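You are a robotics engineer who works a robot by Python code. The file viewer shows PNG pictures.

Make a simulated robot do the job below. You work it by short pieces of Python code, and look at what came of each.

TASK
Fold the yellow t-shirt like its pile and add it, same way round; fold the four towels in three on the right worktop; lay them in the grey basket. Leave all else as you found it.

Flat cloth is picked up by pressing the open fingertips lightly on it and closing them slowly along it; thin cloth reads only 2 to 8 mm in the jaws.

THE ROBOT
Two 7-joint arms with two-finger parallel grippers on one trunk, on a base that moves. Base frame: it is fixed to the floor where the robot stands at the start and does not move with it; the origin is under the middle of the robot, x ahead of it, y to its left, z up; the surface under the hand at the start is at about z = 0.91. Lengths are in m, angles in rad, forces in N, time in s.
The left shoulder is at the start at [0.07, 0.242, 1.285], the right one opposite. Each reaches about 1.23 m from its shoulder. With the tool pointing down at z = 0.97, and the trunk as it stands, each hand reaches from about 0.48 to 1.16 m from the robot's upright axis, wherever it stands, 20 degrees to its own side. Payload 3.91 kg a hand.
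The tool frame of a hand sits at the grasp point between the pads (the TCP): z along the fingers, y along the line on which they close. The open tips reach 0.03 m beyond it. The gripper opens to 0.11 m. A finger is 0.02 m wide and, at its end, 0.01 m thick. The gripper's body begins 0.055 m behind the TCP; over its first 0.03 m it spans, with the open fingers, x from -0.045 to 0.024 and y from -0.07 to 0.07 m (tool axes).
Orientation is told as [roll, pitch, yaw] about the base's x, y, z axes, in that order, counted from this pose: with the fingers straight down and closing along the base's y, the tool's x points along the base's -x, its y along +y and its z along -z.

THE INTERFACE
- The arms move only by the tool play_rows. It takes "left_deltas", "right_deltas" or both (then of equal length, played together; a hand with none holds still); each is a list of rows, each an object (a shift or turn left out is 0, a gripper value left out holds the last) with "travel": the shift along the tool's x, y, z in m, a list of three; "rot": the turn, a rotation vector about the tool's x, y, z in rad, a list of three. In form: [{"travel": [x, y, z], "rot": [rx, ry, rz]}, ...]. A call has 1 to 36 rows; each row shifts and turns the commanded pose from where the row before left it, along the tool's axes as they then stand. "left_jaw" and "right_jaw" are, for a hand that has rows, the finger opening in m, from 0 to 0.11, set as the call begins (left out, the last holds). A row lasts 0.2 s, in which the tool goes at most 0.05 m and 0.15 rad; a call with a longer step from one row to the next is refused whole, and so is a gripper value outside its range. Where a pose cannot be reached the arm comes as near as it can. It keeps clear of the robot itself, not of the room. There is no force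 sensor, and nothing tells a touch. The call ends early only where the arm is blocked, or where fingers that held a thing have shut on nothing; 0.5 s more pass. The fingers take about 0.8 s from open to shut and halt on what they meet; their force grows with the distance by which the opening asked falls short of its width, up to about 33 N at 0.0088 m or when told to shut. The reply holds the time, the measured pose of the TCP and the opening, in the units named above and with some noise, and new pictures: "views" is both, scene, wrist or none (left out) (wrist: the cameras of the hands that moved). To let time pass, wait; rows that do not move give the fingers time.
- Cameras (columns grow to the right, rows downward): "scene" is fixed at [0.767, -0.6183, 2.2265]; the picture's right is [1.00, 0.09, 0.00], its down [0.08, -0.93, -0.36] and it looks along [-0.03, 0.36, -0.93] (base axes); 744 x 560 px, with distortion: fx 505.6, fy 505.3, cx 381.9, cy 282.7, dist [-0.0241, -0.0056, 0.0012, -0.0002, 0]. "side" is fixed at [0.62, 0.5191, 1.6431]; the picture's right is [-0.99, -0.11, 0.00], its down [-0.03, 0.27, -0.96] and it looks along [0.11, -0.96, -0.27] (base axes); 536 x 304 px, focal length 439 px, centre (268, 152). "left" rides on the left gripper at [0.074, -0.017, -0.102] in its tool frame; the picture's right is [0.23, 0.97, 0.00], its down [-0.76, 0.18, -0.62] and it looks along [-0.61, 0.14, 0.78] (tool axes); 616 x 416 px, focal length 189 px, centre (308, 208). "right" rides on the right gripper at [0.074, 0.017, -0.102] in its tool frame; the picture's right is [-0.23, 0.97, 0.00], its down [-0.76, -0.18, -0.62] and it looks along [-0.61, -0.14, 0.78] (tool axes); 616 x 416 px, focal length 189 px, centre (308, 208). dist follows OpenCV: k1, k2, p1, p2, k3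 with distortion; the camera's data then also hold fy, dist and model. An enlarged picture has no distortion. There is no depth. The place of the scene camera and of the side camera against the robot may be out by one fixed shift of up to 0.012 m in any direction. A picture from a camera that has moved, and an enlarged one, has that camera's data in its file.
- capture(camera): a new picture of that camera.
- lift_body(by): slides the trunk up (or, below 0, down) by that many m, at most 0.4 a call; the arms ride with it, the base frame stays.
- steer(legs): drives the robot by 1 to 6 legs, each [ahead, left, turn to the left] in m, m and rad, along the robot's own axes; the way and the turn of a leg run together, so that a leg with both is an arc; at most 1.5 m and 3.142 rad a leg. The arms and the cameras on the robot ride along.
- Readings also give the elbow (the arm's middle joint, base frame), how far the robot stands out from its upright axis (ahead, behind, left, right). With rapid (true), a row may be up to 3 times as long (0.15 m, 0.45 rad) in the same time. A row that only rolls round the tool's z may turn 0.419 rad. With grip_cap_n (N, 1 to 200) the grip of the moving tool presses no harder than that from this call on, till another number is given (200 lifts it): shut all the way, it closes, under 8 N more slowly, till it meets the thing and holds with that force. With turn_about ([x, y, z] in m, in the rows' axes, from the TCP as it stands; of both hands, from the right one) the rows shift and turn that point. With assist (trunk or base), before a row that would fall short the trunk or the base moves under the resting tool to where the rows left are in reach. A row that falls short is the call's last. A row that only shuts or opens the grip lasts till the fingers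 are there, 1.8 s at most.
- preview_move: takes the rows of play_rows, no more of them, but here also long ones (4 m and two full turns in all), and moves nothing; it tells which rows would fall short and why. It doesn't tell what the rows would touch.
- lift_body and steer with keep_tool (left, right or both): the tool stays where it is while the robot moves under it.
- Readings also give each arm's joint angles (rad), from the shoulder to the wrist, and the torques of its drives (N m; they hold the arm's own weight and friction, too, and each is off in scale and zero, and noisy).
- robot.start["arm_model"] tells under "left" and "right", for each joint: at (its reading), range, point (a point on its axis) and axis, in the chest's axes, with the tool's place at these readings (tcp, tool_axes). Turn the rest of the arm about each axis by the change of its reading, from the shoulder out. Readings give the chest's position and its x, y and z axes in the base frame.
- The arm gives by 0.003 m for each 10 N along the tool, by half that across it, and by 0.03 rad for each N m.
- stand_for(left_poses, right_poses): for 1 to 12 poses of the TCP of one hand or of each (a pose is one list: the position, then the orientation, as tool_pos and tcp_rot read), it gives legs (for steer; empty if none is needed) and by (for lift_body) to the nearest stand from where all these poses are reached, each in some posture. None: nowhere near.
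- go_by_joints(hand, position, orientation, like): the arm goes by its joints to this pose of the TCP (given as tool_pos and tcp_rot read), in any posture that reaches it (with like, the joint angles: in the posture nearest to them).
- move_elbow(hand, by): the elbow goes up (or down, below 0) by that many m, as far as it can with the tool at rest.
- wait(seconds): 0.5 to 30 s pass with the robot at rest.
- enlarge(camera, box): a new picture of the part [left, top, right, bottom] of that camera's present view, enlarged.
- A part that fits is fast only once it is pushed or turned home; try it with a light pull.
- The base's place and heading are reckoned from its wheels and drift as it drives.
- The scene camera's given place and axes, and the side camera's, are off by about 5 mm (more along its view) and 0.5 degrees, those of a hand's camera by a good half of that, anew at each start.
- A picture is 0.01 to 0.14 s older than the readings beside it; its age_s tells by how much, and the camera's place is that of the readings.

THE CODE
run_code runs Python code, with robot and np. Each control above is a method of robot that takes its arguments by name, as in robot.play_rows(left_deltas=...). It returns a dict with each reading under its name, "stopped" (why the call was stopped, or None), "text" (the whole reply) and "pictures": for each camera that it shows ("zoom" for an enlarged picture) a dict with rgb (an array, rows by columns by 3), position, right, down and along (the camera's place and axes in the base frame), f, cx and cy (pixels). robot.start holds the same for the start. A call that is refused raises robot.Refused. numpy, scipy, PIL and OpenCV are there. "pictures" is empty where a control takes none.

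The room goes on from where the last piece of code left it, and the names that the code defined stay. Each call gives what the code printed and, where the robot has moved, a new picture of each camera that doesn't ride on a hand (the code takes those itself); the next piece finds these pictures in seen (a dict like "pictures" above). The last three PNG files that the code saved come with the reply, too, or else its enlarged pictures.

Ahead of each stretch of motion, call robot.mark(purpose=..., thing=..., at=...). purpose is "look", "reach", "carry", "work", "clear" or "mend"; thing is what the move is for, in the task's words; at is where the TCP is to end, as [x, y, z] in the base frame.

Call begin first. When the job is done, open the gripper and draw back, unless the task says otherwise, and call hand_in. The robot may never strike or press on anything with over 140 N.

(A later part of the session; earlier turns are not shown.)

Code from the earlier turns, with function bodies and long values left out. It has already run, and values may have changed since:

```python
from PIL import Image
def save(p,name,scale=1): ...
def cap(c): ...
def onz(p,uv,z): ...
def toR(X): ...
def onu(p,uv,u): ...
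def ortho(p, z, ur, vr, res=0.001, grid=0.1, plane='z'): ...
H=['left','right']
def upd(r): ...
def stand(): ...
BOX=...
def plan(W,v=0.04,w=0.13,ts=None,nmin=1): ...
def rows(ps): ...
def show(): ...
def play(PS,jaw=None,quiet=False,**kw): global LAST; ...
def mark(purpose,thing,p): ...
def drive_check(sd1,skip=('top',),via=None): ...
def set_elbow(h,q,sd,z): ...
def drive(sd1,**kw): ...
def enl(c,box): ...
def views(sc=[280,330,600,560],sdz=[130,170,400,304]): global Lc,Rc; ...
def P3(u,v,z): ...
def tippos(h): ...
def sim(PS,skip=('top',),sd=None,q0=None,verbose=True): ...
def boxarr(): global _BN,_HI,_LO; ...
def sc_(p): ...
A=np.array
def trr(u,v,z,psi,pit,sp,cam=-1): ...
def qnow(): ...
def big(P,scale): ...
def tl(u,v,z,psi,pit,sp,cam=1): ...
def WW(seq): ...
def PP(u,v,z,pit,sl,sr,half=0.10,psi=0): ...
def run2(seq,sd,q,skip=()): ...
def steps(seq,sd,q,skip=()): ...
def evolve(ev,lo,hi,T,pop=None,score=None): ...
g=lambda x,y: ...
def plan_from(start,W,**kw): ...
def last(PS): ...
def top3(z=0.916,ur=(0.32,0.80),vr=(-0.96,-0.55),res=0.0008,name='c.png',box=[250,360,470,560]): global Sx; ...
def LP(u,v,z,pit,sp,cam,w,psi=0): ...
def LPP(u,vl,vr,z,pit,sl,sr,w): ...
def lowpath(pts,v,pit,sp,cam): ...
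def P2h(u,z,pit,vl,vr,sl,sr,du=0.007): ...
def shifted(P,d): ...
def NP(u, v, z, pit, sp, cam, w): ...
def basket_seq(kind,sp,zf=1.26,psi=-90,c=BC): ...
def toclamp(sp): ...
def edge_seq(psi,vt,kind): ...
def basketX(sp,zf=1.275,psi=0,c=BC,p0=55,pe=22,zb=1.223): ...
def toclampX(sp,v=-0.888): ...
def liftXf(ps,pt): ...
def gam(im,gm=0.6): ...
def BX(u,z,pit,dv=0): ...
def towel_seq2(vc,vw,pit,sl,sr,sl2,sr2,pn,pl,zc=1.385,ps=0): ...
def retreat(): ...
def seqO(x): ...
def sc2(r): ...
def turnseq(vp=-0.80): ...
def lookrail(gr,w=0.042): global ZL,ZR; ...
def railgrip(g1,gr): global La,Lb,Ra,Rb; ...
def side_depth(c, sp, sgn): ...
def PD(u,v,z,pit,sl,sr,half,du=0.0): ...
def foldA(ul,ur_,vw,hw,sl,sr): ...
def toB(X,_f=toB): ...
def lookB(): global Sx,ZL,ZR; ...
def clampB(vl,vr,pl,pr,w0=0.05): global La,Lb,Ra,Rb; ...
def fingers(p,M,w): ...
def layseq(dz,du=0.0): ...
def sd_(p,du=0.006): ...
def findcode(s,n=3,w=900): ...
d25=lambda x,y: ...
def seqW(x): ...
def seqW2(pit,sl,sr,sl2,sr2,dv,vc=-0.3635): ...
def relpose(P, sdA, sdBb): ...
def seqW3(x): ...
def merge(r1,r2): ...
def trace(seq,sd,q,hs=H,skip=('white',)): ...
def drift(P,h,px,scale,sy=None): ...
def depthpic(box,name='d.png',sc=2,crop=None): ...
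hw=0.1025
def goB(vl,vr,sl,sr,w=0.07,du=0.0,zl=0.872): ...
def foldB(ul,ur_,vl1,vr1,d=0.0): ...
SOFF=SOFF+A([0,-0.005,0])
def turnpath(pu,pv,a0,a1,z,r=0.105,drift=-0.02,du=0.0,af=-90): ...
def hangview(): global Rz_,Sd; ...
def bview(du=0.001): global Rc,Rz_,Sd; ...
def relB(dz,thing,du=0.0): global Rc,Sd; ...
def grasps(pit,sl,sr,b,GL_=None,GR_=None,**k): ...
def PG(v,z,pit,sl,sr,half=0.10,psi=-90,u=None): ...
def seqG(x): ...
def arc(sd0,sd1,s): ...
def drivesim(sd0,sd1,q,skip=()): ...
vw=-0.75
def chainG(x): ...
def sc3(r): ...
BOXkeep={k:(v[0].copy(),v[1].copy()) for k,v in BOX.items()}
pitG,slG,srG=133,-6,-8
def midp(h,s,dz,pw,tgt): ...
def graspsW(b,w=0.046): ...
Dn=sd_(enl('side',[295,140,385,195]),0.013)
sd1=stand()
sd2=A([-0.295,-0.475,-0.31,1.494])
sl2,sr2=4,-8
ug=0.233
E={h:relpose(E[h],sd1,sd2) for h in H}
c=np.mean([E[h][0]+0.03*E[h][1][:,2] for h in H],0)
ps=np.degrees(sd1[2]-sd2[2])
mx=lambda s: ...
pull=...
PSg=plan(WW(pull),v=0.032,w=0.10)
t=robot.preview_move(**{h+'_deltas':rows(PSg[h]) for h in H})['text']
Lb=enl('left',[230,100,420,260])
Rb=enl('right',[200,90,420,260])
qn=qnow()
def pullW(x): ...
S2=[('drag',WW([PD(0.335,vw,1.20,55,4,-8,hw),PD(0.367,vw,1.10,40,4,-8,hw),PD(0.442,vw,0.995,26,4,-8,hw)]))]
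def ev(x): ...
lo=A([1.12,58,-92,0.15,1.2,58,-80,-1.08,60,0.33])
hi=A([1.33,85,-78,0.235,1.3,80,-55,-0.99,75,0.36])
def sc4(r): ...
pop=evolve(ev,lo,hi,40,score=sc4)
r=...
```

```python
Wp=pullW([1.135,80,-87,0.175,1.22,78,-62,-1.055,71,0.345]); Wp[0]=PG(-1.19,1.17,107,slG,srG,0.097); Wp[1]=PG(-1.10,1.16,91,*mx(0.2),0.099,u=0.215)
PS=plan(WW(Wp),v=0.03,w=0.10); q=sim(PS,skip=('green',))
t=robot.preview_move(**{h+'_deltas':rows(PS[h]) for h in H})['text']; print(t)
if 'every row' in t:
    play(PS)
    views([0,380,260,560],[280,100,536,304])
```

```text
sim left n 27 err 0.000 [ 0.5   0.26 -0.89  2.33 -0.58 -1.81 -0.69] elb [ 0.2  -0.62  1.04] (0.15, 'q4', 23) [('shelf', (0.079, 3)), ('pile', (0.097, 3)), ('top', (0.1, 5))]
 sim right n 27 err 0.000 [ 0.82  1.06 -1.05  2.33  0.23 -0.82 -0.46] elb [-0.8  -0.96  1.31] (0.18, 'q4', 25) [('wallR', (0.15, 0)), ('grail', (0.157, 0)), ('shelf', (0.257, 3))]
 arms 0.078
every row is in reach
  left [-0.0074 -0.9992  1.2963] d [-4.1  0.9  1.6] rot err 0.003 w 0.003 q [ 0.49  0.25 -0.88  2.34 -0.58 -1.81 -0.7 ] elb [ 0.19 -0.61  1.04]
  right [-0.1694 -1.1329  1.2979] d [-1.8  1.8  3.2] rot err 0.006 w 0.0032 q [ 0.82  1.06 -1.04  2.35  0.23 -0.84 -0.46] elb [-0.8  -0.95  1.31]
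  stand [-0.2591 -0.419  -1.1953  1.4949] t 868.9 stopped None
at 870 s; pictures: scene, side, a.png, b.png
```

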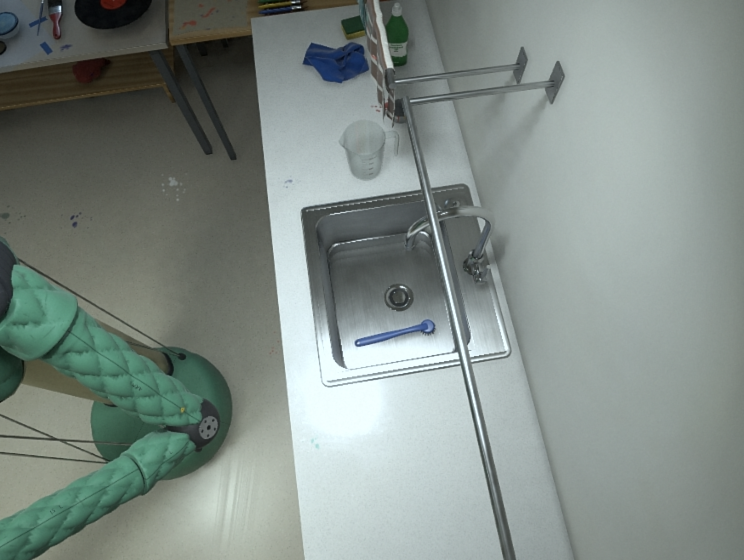

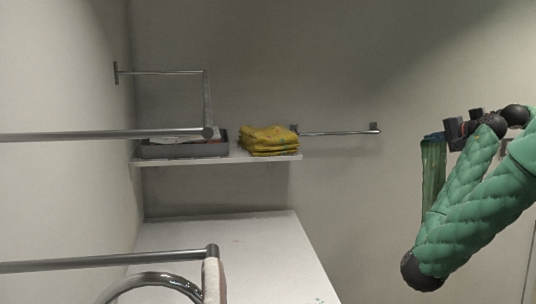

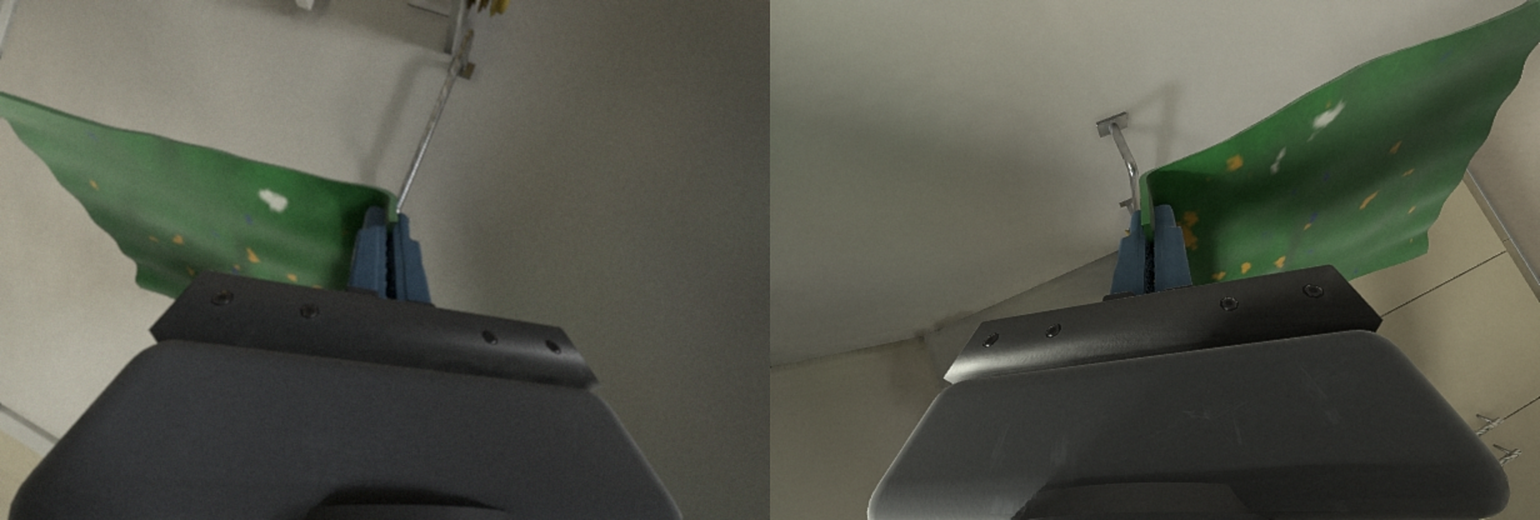

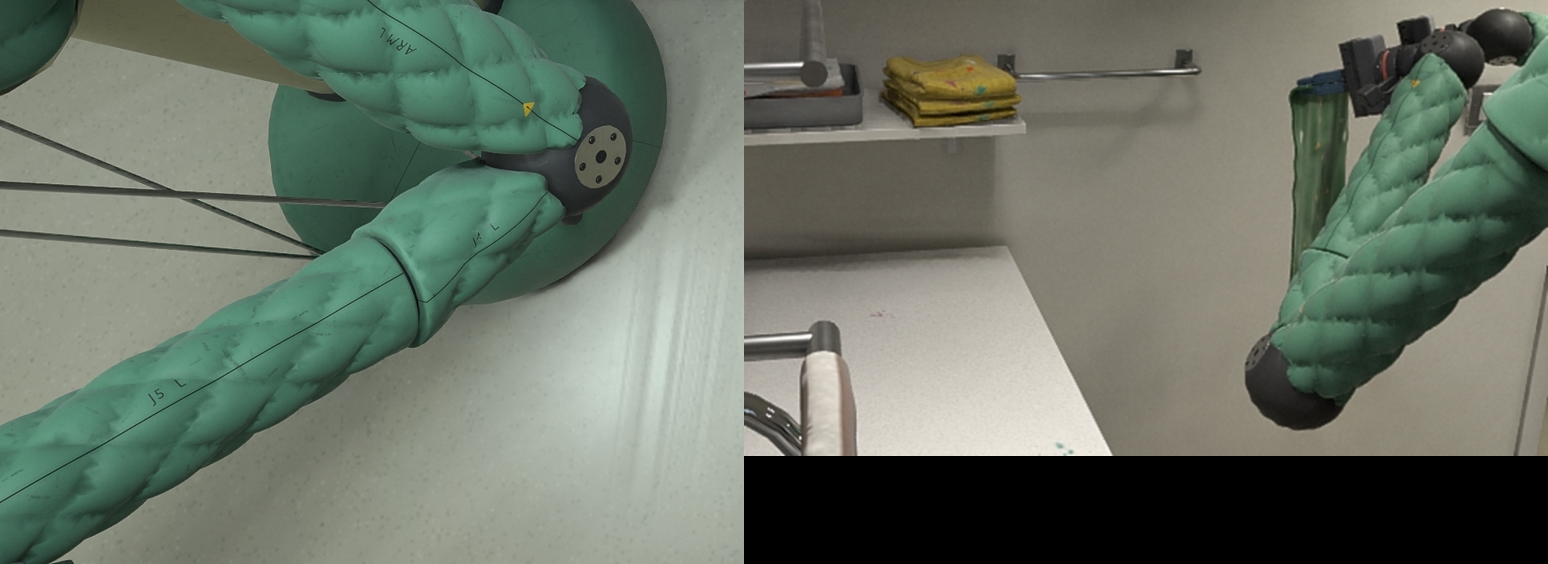

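```python
BOX.pop('green',None); boxarr()
drivesim(stand(),sd2,qnow())
print(BOX['wallR'][1])
q=steps([('drag',WW([PD(0.335,vw,1.20,55,4,-8,hw),PD(0.367,vw,1.10,40,4,-8,hw),PD(0.442,vw,0.995,26,4,-8,hw),PD(0.542,vw,0.958,16,4,-8,hw),PD(0.66,vw,0.95,10,4,-8,hw)]))]+towel_seq2(-0.6,vw,130,0,0,4,-8,60,40)[4:]+turnseq(-0.80),sd2,qnow())
```

```text
[-0.26 -0.42 -1.2   1.49] [('left', array([-0. , -1. ,  1.3]), array([ 0.2 , -0.61,  1.04]), [('top', 0.166)]), ('right', array([-0.17, -1.13,  1.3 ]), array([-0.79, -0.96,  1.31]), [('wallR', 0.221)])]
[-0.27 -0.43 -1.05  1.49] [('left', array([ 0.07, -0.96,  1.3 ]), array([ 0.21, -0.55,  1.04]), [('top', 0.154)]), ('right', array([-0.07, -1.11,  1.3 ]), array([-0.72, -1.04,  1.31]), [('wallR', 0.215)])]
[-0.28 -0.43 -0.9   1.49] [('left', array([ 0.14, -0.91,  1.3 ]), array([ 0.22, -0.49,  1.04]), [('top', 0.15)]), ('right', array([ 0.02, -1.09,  1.3 ]), array([-0.63, -1.11,  1.31]), [('wallR', 0.191)])]
[-0.28 -0.44 -0.75  1.49] [('left', array([ 0.2 , -0.85,  1.3 ]), array([ 0.21, -0.42,  1.04]), [('top', 0.153)]), ('right', array([ 0.11, -1.04,  1.3 ]), array([-0.53, -1.16,  1.31]), [('wallR', 0.137)])]
[-0.29 -0.45 -0.61  1.49] [('left', array([ 0.24, -0.79,  1.3 ]), array([ 0.2 , -0.36,  1.04]), [('top', 0.164)]), ('right', array([ 0.18, -0.99,  1.3 ]), array([-0.43, -1.2 ,  1.31]), [('wallR', 0.098)])]
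[-0.29 -0.46 -0.46  1.49] [('left', array([ 0.28, -0.72,  1.3 ]), array([ 0.17, -0.3 ,  1.04]), [('top', 0.184)]), ('right', array([ 0.25, -0.93,  1.3 ]), array([-0.32, -1.22,  1.31]), [('wallR', 0.074)])]
[-0.3  -0.48 -0.31  1.49] [('left', array([ 0.31, -0.64,  1.3 ]), array([ 0.14, -0.25,  1.04]), [('top', 0.211)]), ('right', array([ 0.31, -0.85,  1.3 ]), array([-0.21, -1.23,  1.31]), [('wallR', 0.067)])]
[ 2.0183 -1.3592  3.    ]
drag   ((0.066, 'r wallR s19 0'), 0.0, (0.16, 'l q6 1'), (0.31, 'r q4 5')) (array([ 0.7 ,  0.1 , -0.42,  1.16,  0.3 , -1.59, -0.93]), array([ 0.22, -0.34,  1.1 ])) (array([ 1.15,  0.25, -1.35,  0.82,  1.29, -1.16, -1.36]), array([ 0.14, -0.97,  1.28]))
foldA  ((0.113, 'r pile s25 1'), 0.0, (0.22, 'l q6 1'), (0.21, 'r q4 0')) (array([ 0.48,  0.13, -0.46,  1.52,  0.25, -1.71, -0.81]), array([ 0.13, -0.3 ,  1.03])) (array([ 1.06,  0.52, -1.39,  1.33,  1.2 , -1.16, -1.1 ]), array([ 0.04, -1.08,  1.26]))
toB    ((0.111, 'r grail s19 1'), 0.0, (0.33, 'l q2 0'), (0.62, 'r q5 3')) (array([ 0.09,  0.27, -0.78,  1.84, -0.8 , -1.09, -0.32]), array([-0.04, -0.17,  0.97])) (array([ 0.51,  0.79, -1.2 ,  1.83, -0.48, -0.67, -0.1 ]), array([-0.21, -1.13,  1.15]))
foldB  ((0.095, 'r grail s19 2'), 0.0, (0.14, 'l q6 4'), (0.51, 'r q5 1')) (array([ 0.6 ,  0.05, -0.32,  1.28,  0.38, -1.86, -0.91]), array([ 0.18, -0.35,  1.07])) (array([ 1.19,  0.32, -1.53,  1.02,  1.29, -1.43, -1.15]), array([ 0.13, -1.  ,  1.3 ]))
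press  ((0.11, 'arms 0'), 0.0, (0.16, 'l q6 0'), (0.26, 'l q4 1')) (array([ 0.16,  0.47, -0.6 ,  2.24, -0.54, -1.39, -0.58]), array([ 0.02, -0.08,  1.01])) (array([ 1.14,  0.36, -1.52,  1.18,  1.23, -1.32, -1.03]), array([ 0.11, -1.02,  1.28]))
turn   ((0.131, 'r top s2 0'), 0.0, (0.53, 'r q6 6'), (0.31, 'r q7 3')) (array([ 0.97,  0.39, -1.38,  1.5 ,  1.02, -1.47,  0.77]), array([ 0.06, -1.02,  1.21]))
clamp  ((0.035, 'arms 4'), 0.0, (0.36, 'r q6 3'), (0.3, 'r q5 6')) (array([ 1.19,  0.46, -2.17,  1.85, -0.34, -1.32,  0.47]), array([ 0.08, -1.07,  1.29]))
lift   ((0.069, 'r wallR s19 11'), 0.0, (0.37, 'r q3 11'), (0.21, 'r q5 2')) (array([ 2.27,  1.02, -2.2 ,  1.74,  1.21, -0.49, -0.85]), array([-0.19, -1.23,  1.67]))
at 870 s; pictures: none, as the robot has not moved
```

```python
qe=qnow(); r_=set_elbow('right',qe['right'],stand(),1.14); print(r_)
```

```text
[ 0.3903  0.7803 -0.4928  2.346   0.406  -0.9715 -0.951 ]
at 870 s; pictures: none, as the robot has not moved
```

```python
qe['right']=r_
q=steps([('drag',WW([PD(0.335,vw,1.20,55,4,-8,hw),PD(0.367,vw,1.10,40,4,-8,hw),PD(0.442,vw,0.995,26,4,-8,hw),PD(0.542,vw,0.958,16,4,-8,hw),PD(0.66,vw,0.95,10,4,-8,hw)]))]+towel_seq2(-0.6,vw,130,0,0,4,-8,60,40)[4:]+turnseq(-0.80),sd2,qe)
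r=upd(robot.move_elbow(hand='right',by=-0.16)); show()
drive_check(sd2,skip=())
```

```text
drag   ((0.141, 'arms 0'), 0.0, (0.16, 'l q6 1'), (0.31, 'r q4 5')) (array([ 0.7 ,  0.1 , -0.42,  1.16,  0.3 , -1.59, -0.93]), array([ 0.22, -0.34,  1.1 ])) (array([ 0.98,  0.17, -0.87,  0.82,  0.89, -1.34, -1.46]), array([ 0.13, -0.93,  1.21]))
foldA  ((0.134, 'r top s5 2'), 0.0, (0.22, 'l q6 1'), (0.21, 'r q4 0')) (array([ 0.48,  0.13, -0.46,  1.52,  0.25, -1.71, -0.81]), array([ 0.13, -0.3 ,  1.03])) (array([ 0.77,  0.4 , -0.87,  1.33,  0.87, -1.43, -1.26]), array([ 0.  , -1.01,  1.14]))
toB    ((0.125, 'l top s4 4'), 0.0, (0.33, 'l q2 0'), (0.43, 'r q5 3')) (array([ 0.09,  0.27, -0.78,  1.84, -0.8 , -1.09, -0.32]), array([-0.04, -0.17,  0.97])) (array([ 0.15,  0.58, -0.67,  1.83, -0.23, -0.53, -0.73]), array([-0.29, -1.02,  1.04]))
foldB  ((0.113, 'arms 5'), 0.0, (0.14, 'l q6 4'), (0.36, 'r q5 1')) (array([ 0.6 ,  0.05, -0.32,  1.28,  0.38, -1.86, -0.91]), array([ 0.18, -0.35,  1.07])) (array([ 0.97,  0.25, -1.04,  1.02,  0.88, -1.64, -1.26]), array([ 0.1 , -0.96,  1.21]))
press  ((0.11, 'arms 0'), 0.0, (0.16, 'l q6 0'), (0.26, 'l q4 1')) (array([ 0.16,  0.47, -0.6 ,  2.24, -0.54, -1.39, -0.58]), array([ 0.02, -0.08,  1.01])) (array([ 0.88,  0.28, -1.03,  1.18,  0.85, -1.56, -1.17]), array([ 0.07, -0.97,  1.17]))
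turn   ((0.131, 'r top s2 0'), 0.0, (0.21, 'r q6 6'), (0.29, 'r q7 1')) (array([ 0.59,  0.19, -0.78,  1.5 ,  0.54, -1.79,  0.45]), array([-0.01, -0.9 ,  1.06]))
clamp  ((0.035, 'arms 4'), 0.0, (0.14, 'r q6 1'), (0.24, 'r q5 6')) (array([ 0.75,  0.58, -1.6 ,  1.85, -0.5 , -1.14,  0.06]), array([-0.07, -1.08,  1.15]))
lift   ((0.044, 'r wallR s19 11'), 0.0, (0.53, 'r q4 6'), (0.23, 'r q5 1')) (array([ 1.56,  1.08, -1.25,  1.74,  1.11, -0.84, -1.1 ]), array([-0.16, -1.25,  1.5 ]))
  left [-0.0078 -0.9991  1.2963] d [-4.5  1.   1.6] rot err 0.003 w 0.003 q [ 0.49  0.25 -0.88  2.34 -0.58 -1.81 -0.7 ] elb [ 0.19 -0.61  1.04]
  right [-0.1692 -1.1333  1.2963] d [-1.6  1.3  1.6] rot err 0.007 w 0.0032 q [ 0.4   0.8  -0.51  2.34  0.4  -0.96 -0.93] elb [-0.74 -0.88  1.15]
  stand [-0.2591 -0.419  -1.1953  1.4949] t 874.3 stopped None
[(('left', 'top'), 0.145), (('right', 'wallR'), 0.159), (('right', 'grail'), 0.183), (('right', 'pile'), 0.241), (('right', 'shelf'), 0.253)]
at 874 s; pictures: scene, side
```

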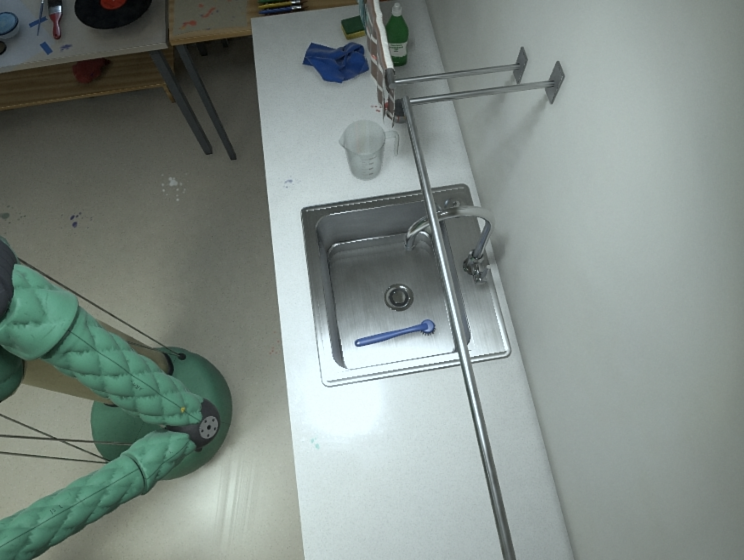

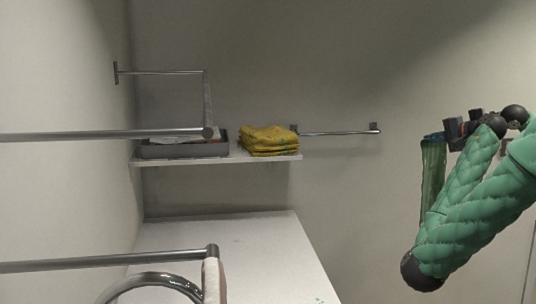

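```python
mark('carry','green towel',P3(0.345,vw,1.285))
drive(sd2)
for h in H: print(h,tippos(h))
depthpic([180,390,290,560],crop=(300,1200))
Lc=cap('left');Rc=cap('right');Sx=sc_(enl('scene',[250,300,520,560]))
ur=(0.32,1.05);vr=(-1.05,-0.5)
Image.fromarray(np.hstack([ortho(P,0.9108,ur,vr,0.0011,0.05) for P in (Sx,Lc,Rc)])).save('a.png')
```

```text
left [ 0.3084 -0.6639  1.2961] d [0. 0. 0.] rot err 0.000 w 0.003 q [ 0.49  0.25 -0.88  2.34 -0.58 -1.81 -0.7 ] elb [ 0.14 -0.26  1.04]
  right [ 0.3042 -0.874   1.2964] d [0. 0. 0.] rot err 0.000 w 0.0032 q [ 0.4   0.8  -0.51  2.34  0.4  -0.96 -0.93] elb [-0.26 -1.14  1.15]
  stand [-0.2973 -0.4727 -0.3333  1.495 ] t 877.3 stopped None
left [ 0.3366 -0.6667  1.2863]
right [ 0.3324 -0.8707  1.2867]
at 878 s; pictures: scene, side, d.png, a.png
```

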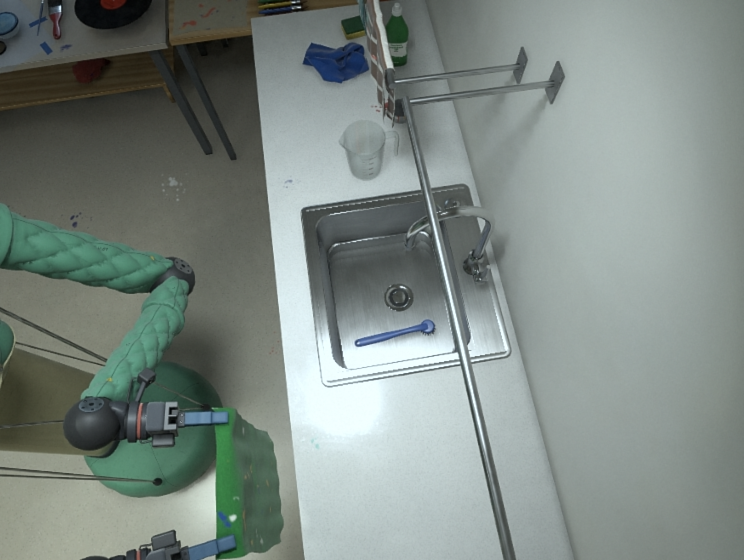

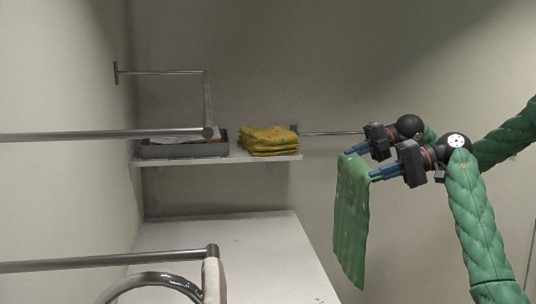

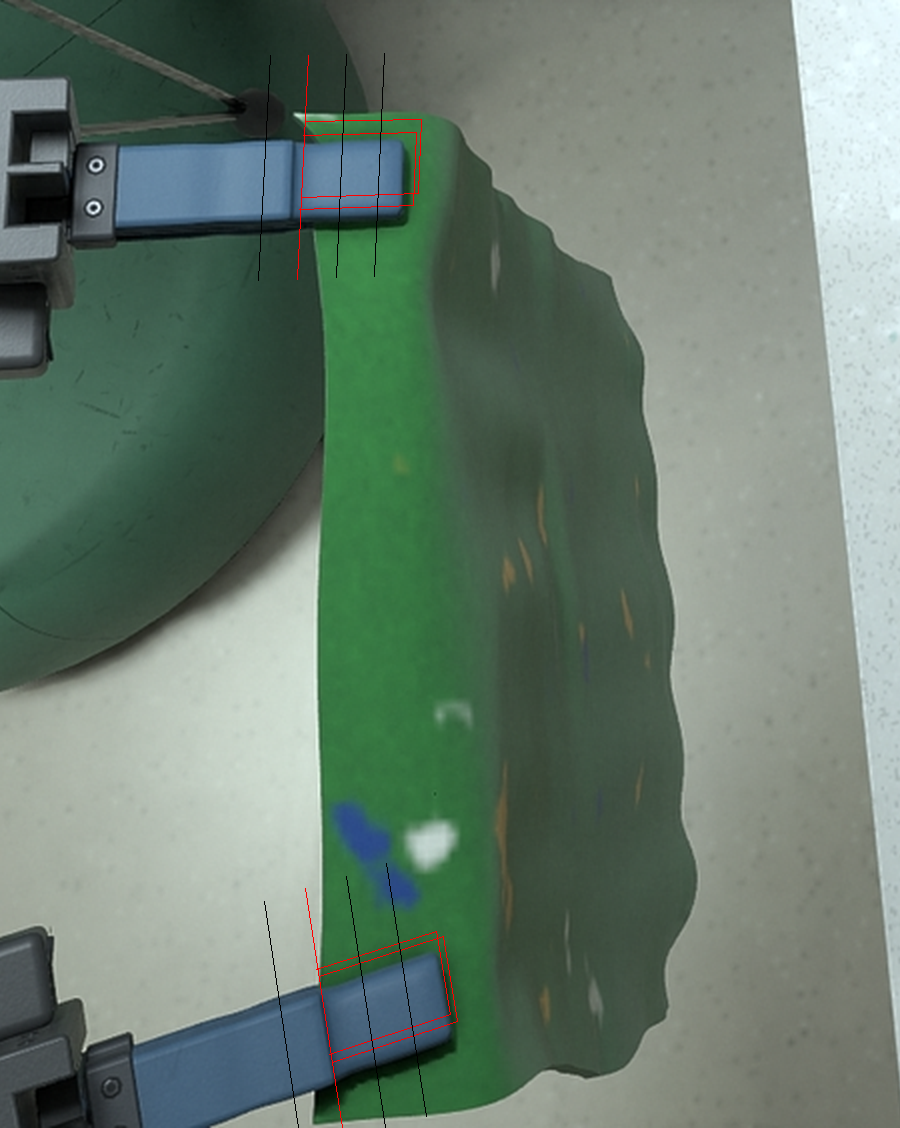

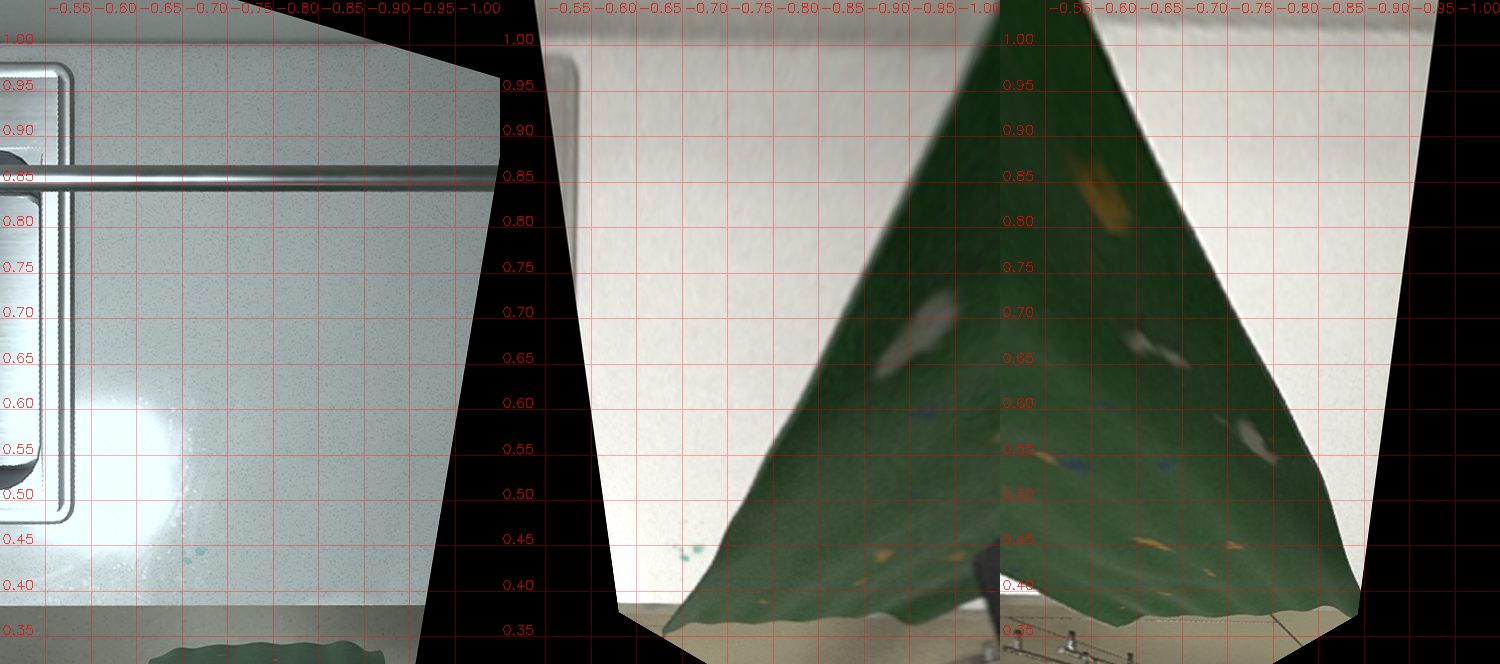

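```python
for k,v_ in BOXkeep.items():
    if k!='green': BOX[k]=(v_[0]+A([0.003,0.003,0]),v_[1]+A([0.003,0.003,0]))
BOX['top'][0][0]=0.388; boxarr(); SOFF=SOFF+A([0.003,0.005,0])
def PZ(u,v,z,pit,sl,sr,half,du=0.0,dz=0.0): return {'left':tl(u+du,v+half,z+dz,0,pit,sl),'right':trr(u-du,v-half,z-dz,0,pit,sr)}
hw=0.102; vw=-0.757
seq=[PZ(0.337,-0.762,1.20,55,4,-8,hw,0.0,0.005),PZ(0.37,vw,1.10,40,4,-8,hw,0.001,0.005),PZ(0.445,vw,0.995,26,4,-8,hw,0.004,0.003),PZ(0.545,vw,0.958,16,4,-8,hw,0.005,0.0),PZ(0.665,vw,0.95,10,4,-8,hw,0.005,0)]
PS=plan(WW(seq),v=0.032,w=0.11); sim(PS)
t=robot.preview_move(**{h+'_deltas':rows(PS[h]) for h in H})['text']; print(t)
k=[i for i,(p,M) in enumerate(PS['left']) if (p+0.03*M[:,2])[0]>0.43][0]; print(k)
if 'every row' in t:
    mark('work','green towel',P3(0.665,vw,0.95)); play({h:PS[h][:k+1] for h in H})
    views([230,380,430,560],[260,180,420,304])
    for h in H: print(tippos(h))
```

```text
sim left n 20 err 0.000 [ 0.71  0.1  -0.4   1.13  0.29 -1.58 -0.94] elb [ 0.23 -0.35  1.11] (0.15, 'q6', 4) [('top*', (0.108, 18)), ('tap', (0.22, 20)), ('tap2', (0.262, 20))]
 sim right n 20 err 0.000 [ 1.01  0.14 -0.89  0.76  0.9  -1.32 -1.49] elb [ 0.13 -0.92  1.22] (0.18, 'q4', 0) [('top*', (0.106, 17)), ('pile', (0.155, 18)), ('shelf', (0.156, 17))]
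 arms 0.115
every row is in reach
11
  left [ 0.4295 -0.6533  1.0289] d [ 0.5 -0.4 -0.6] rot err 0.004 w 0.003 q [ 0.33  0.19 -0.54  1.89  0.02 -1.71 -0.7 ] elb [ 0.07 -0.26  1.  ]
  right [ 0.4224 -0.8635  1.0227] d [ 1.  -0.3 -0.1] rot err 0.003 w 0.003 q [ 0.61  0.59 -0.82  1.77  0.75 -1.27 -1.13] elb [-0.13 -1.08  1.13]
  stand [-0.2974 -0.4728 -0.3353  1.4947] t 883.2 stopped None
[ 0.4426 -0.655   1.0028]
[ 0.4349 -0.859   0.9963]
at 884 s; pictures: scene, side, a.png, b.png
```

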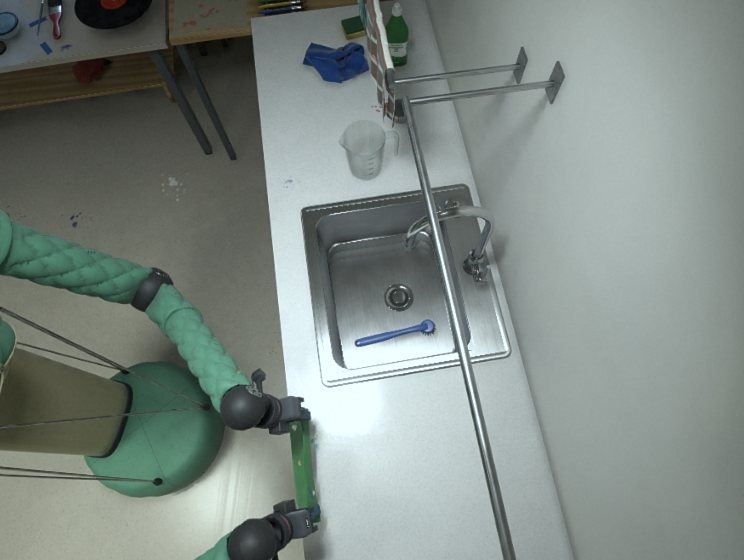

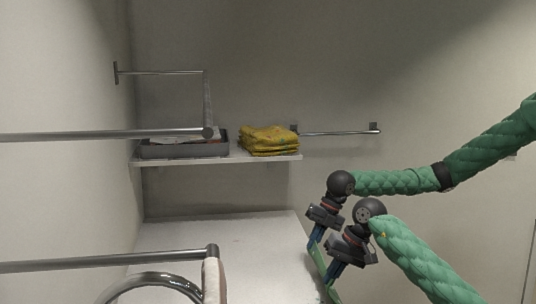

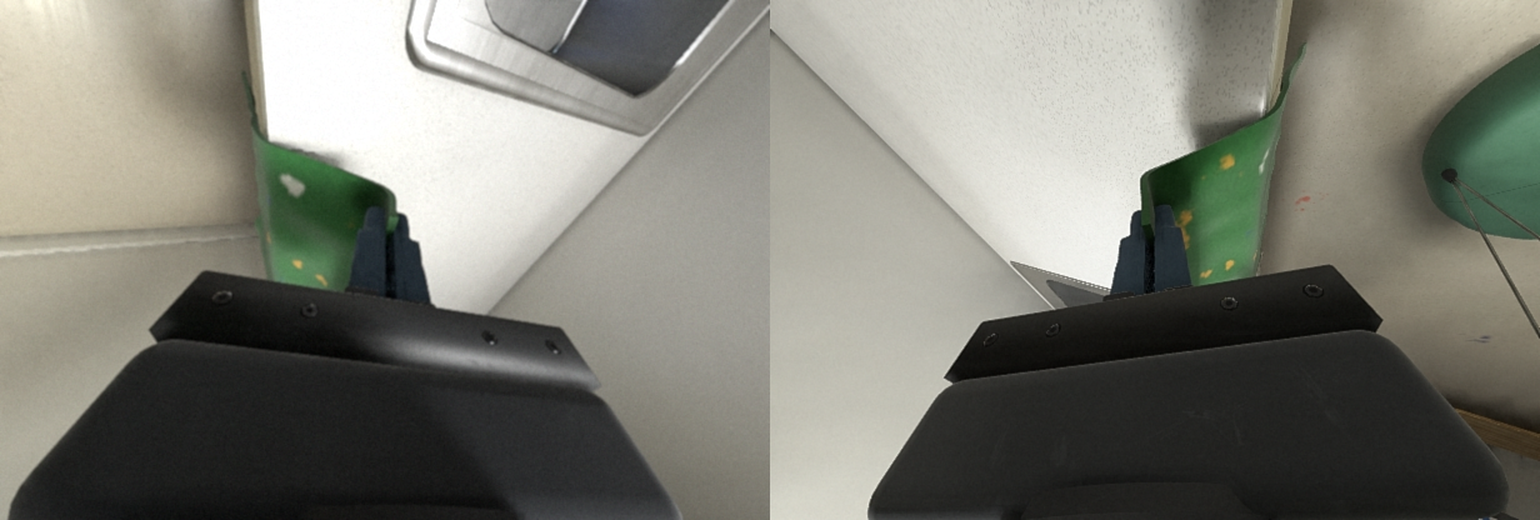

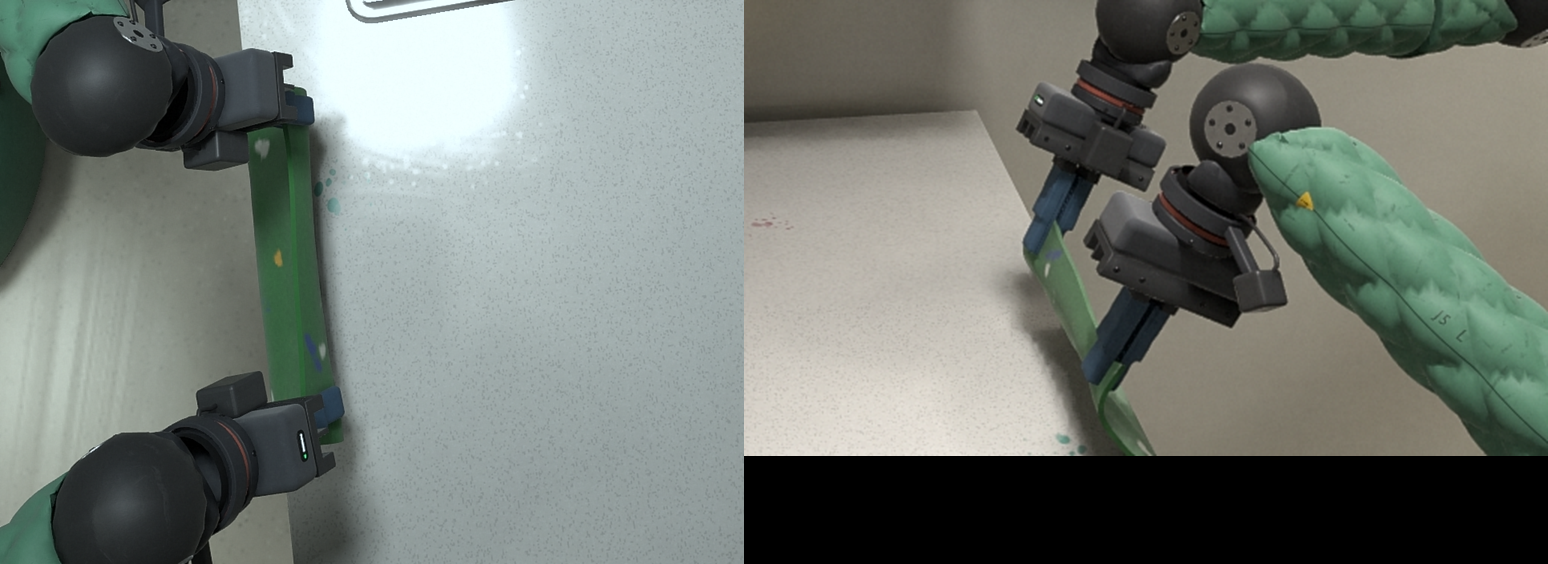

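```python
print('L at edge',toR(onz(Lc,g(262,137),0.914)),'R at edge',toR(onz(Rc,g(1272-770,112),0.914)))
print('L bottom',onu(Lc,g(243,71),0.378),[toR(onz(Lc,g(243,71),z)).round(3) for z in (0.68,0.70)],'R bottom',[toR(onz(Rc,g(1306-770,42),z)).round(3) for z in (0.68,0.70)])
```

```text
L at edge [ 0.3832 -0.6382  0.914 ] R at edge [ 0.3819 -0.8908  0.914 ]
L bottom [ 0.378  -0.6067  0.8878] [array([ 0.386, -0.641,  0.68 ]), array([ 0.385, -0.637,  0.7  ])] R bottom [array([ 0.375, -0.884,  0.68 ]), array([ 0.374, -0.888,  0.7  ])]
at 884 s; pictures: none, as the robot has not moved
```

```python
vw=-0.761
seq=[PZ(0.545,vw,0.958,16,4,-8,hw,0.005,0.0),PZ(0.665,vw,0.95,10,4,-8,hw,0.005,0)]
PS=plan(WW(seq),v=0.032,w=0.11); sim(PS)
play(PS)
Lc=cap('left');Rc=cap('right'); top3(name='d.png'); save(sc_(enl('scene',[265,395,385,535])),'b.png',1.2)
```

```text
sim left n 10 err 0.000 [ 0.71  0.1  -0.4   1.12  0.28 -1.58 -0.93] elb [ 0.23 -0.35  1.11] (0.29, 'q2', 7) [('top*', (0.107, 7)), ('tap', (0.224, 10)), ('tap2', (0.265, 10))]
 sim right n 10 err 0.000 [ 1.01  0.14 -0.89  0.75  0.9  -1.32 -1.49] elb [ 0.13 -0.92  1.22] (0.52, 'q2', 10) [('top*', (0.106, 7)), ('pile', (0.152, 8)), ('shelf', (0.153, 7))]
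 arms 0.116
  left [ 0.6642 -0.6566  0.9794] d [-0.6  0.3 -0.1] rot err 0.005 w 0.003 q [ 0.7   0.12 -0.4   1.17  0.3  -1.6  -0.92] elb [ 0.22 -0.34  1.1 ]
  right [ 0.6552 -0.8662  0.9796] d [0.3 0.9 0.3] rot err 0.006 w 0.003 q [ 0.99  0.16 -0.89  0.83  0.89 -1.33 -1.45] elb [ 0.11 -0.93  1.22]
  stand [-0.2974 -0.4728 -0.3353  1.4946] t 887.9 stopped None
at 889 s; pictures: scene, side, d.png, b.png
```

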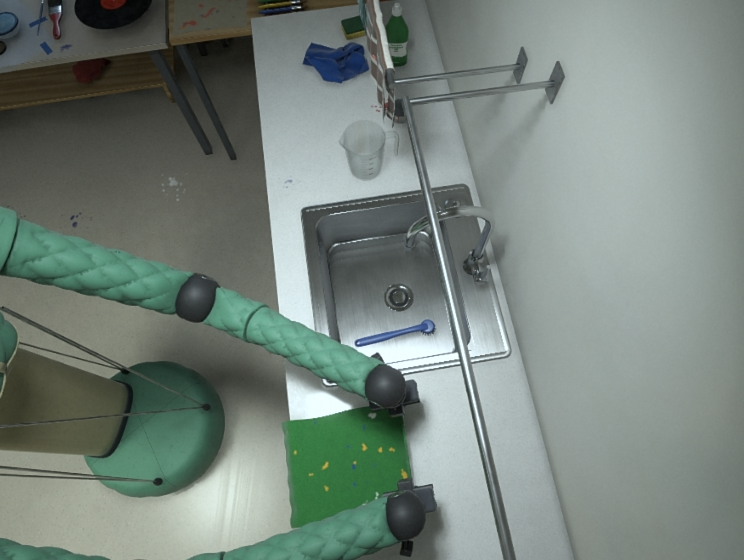

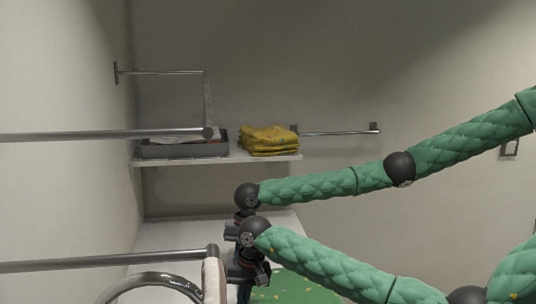

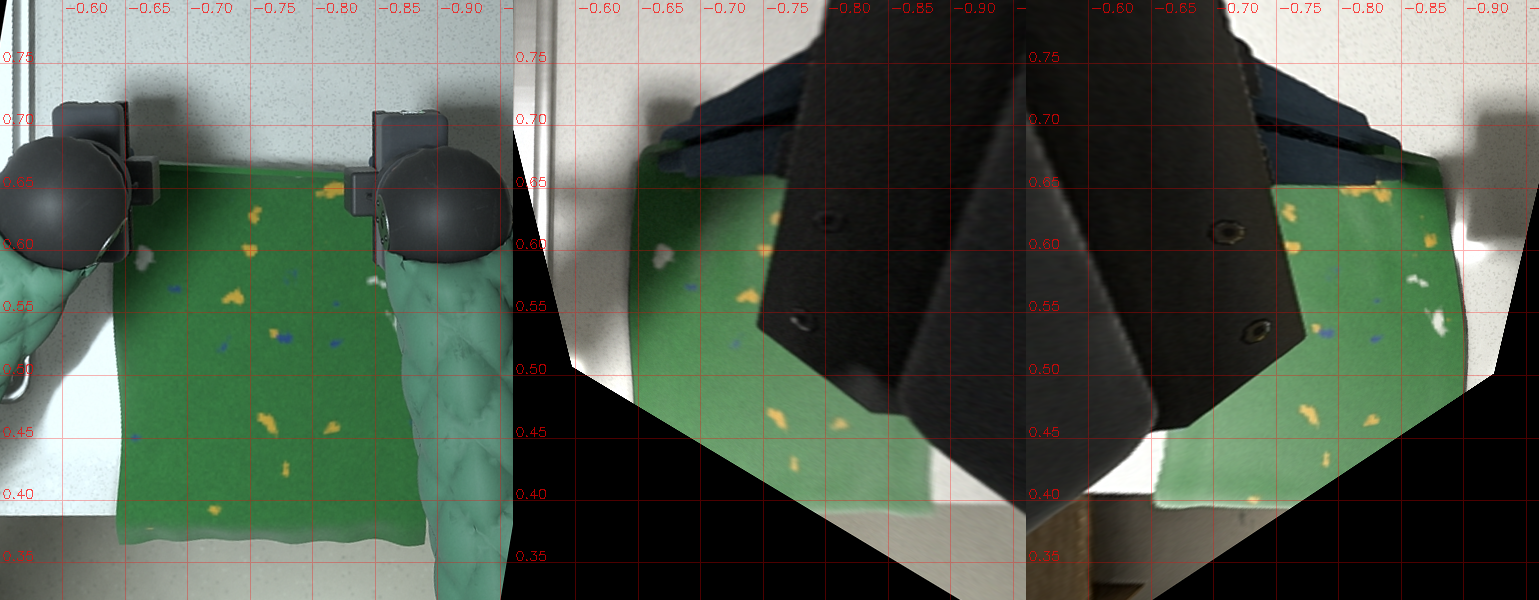

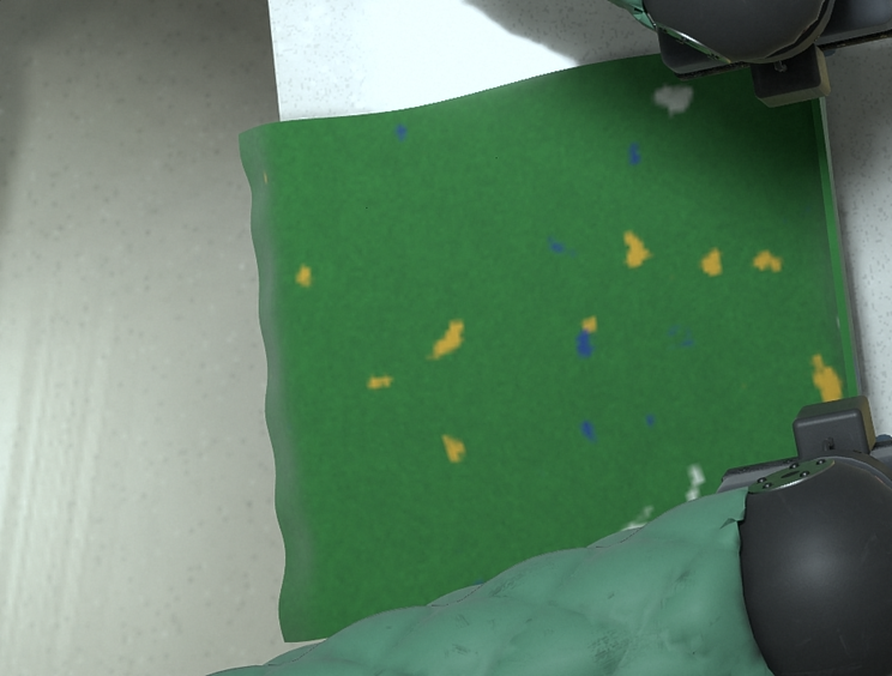

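```python
PS=foldA(0.533,0.540,-0.766,hw,4,-8); sim(PS)
mark('work','green towel',P3(0.537,-0.766,0.936))
play(PS)
views([250,340,520,560],[200,200,400,304]); top3(z=0.922,name='d.png',ur=(0.32,0.66))
ZLo=enl('left',[20,50,200,190]); ZRo=enl('right',[450,20,616,160])
```

```text
sim left n 13 err 0.000 [ 0.5   0.13 -0.45  1.49  0.25 -1.7  -0.8 ] elb [ 0.14 -0.31  1.04] (0.19, 'q6', 7) [('top*', (0.095, 13)), ('tap', (0.224, 0)), ('tap2', (0.265, 0))]
 sim right n 13 err 0.000 [ 0.81  0.36 -0.88  1.24  0.88 -1.41 -1.32] elb [ 0.01 -1.01  1.15] (0.48, 'q6', 7) [('top*', (0.094, 13)), ('pile', (0.136, 7)), ('shelf', (0.142, 7))]
 arms 0.116
  left [ 0.5277 -0.662   0.9659] d [-0.1 -0.1  0.4] rot err 0.004 w 0.003 q [ 0.48  0.13 -0.44  1.52  0.25 -1.71 -0.8 ] elb [ 0.13 -0.31  1.03]
  right [ 0.5344 -0.8715  0.966 ] d [-0.5  0.7  0.7] rot err 0.002 w 0.003 q [ 0.8   0.36 -0.88  1.27  0.87 -1.43 -1.3 ] elb [ 0.   -1.01  1.15]
  stand [-0.2973 -0.4728 -0.3353  1.4946] t 891.7 stopped None
at 892 s; pictures: scene, side, a.png, b.png, d.png
```

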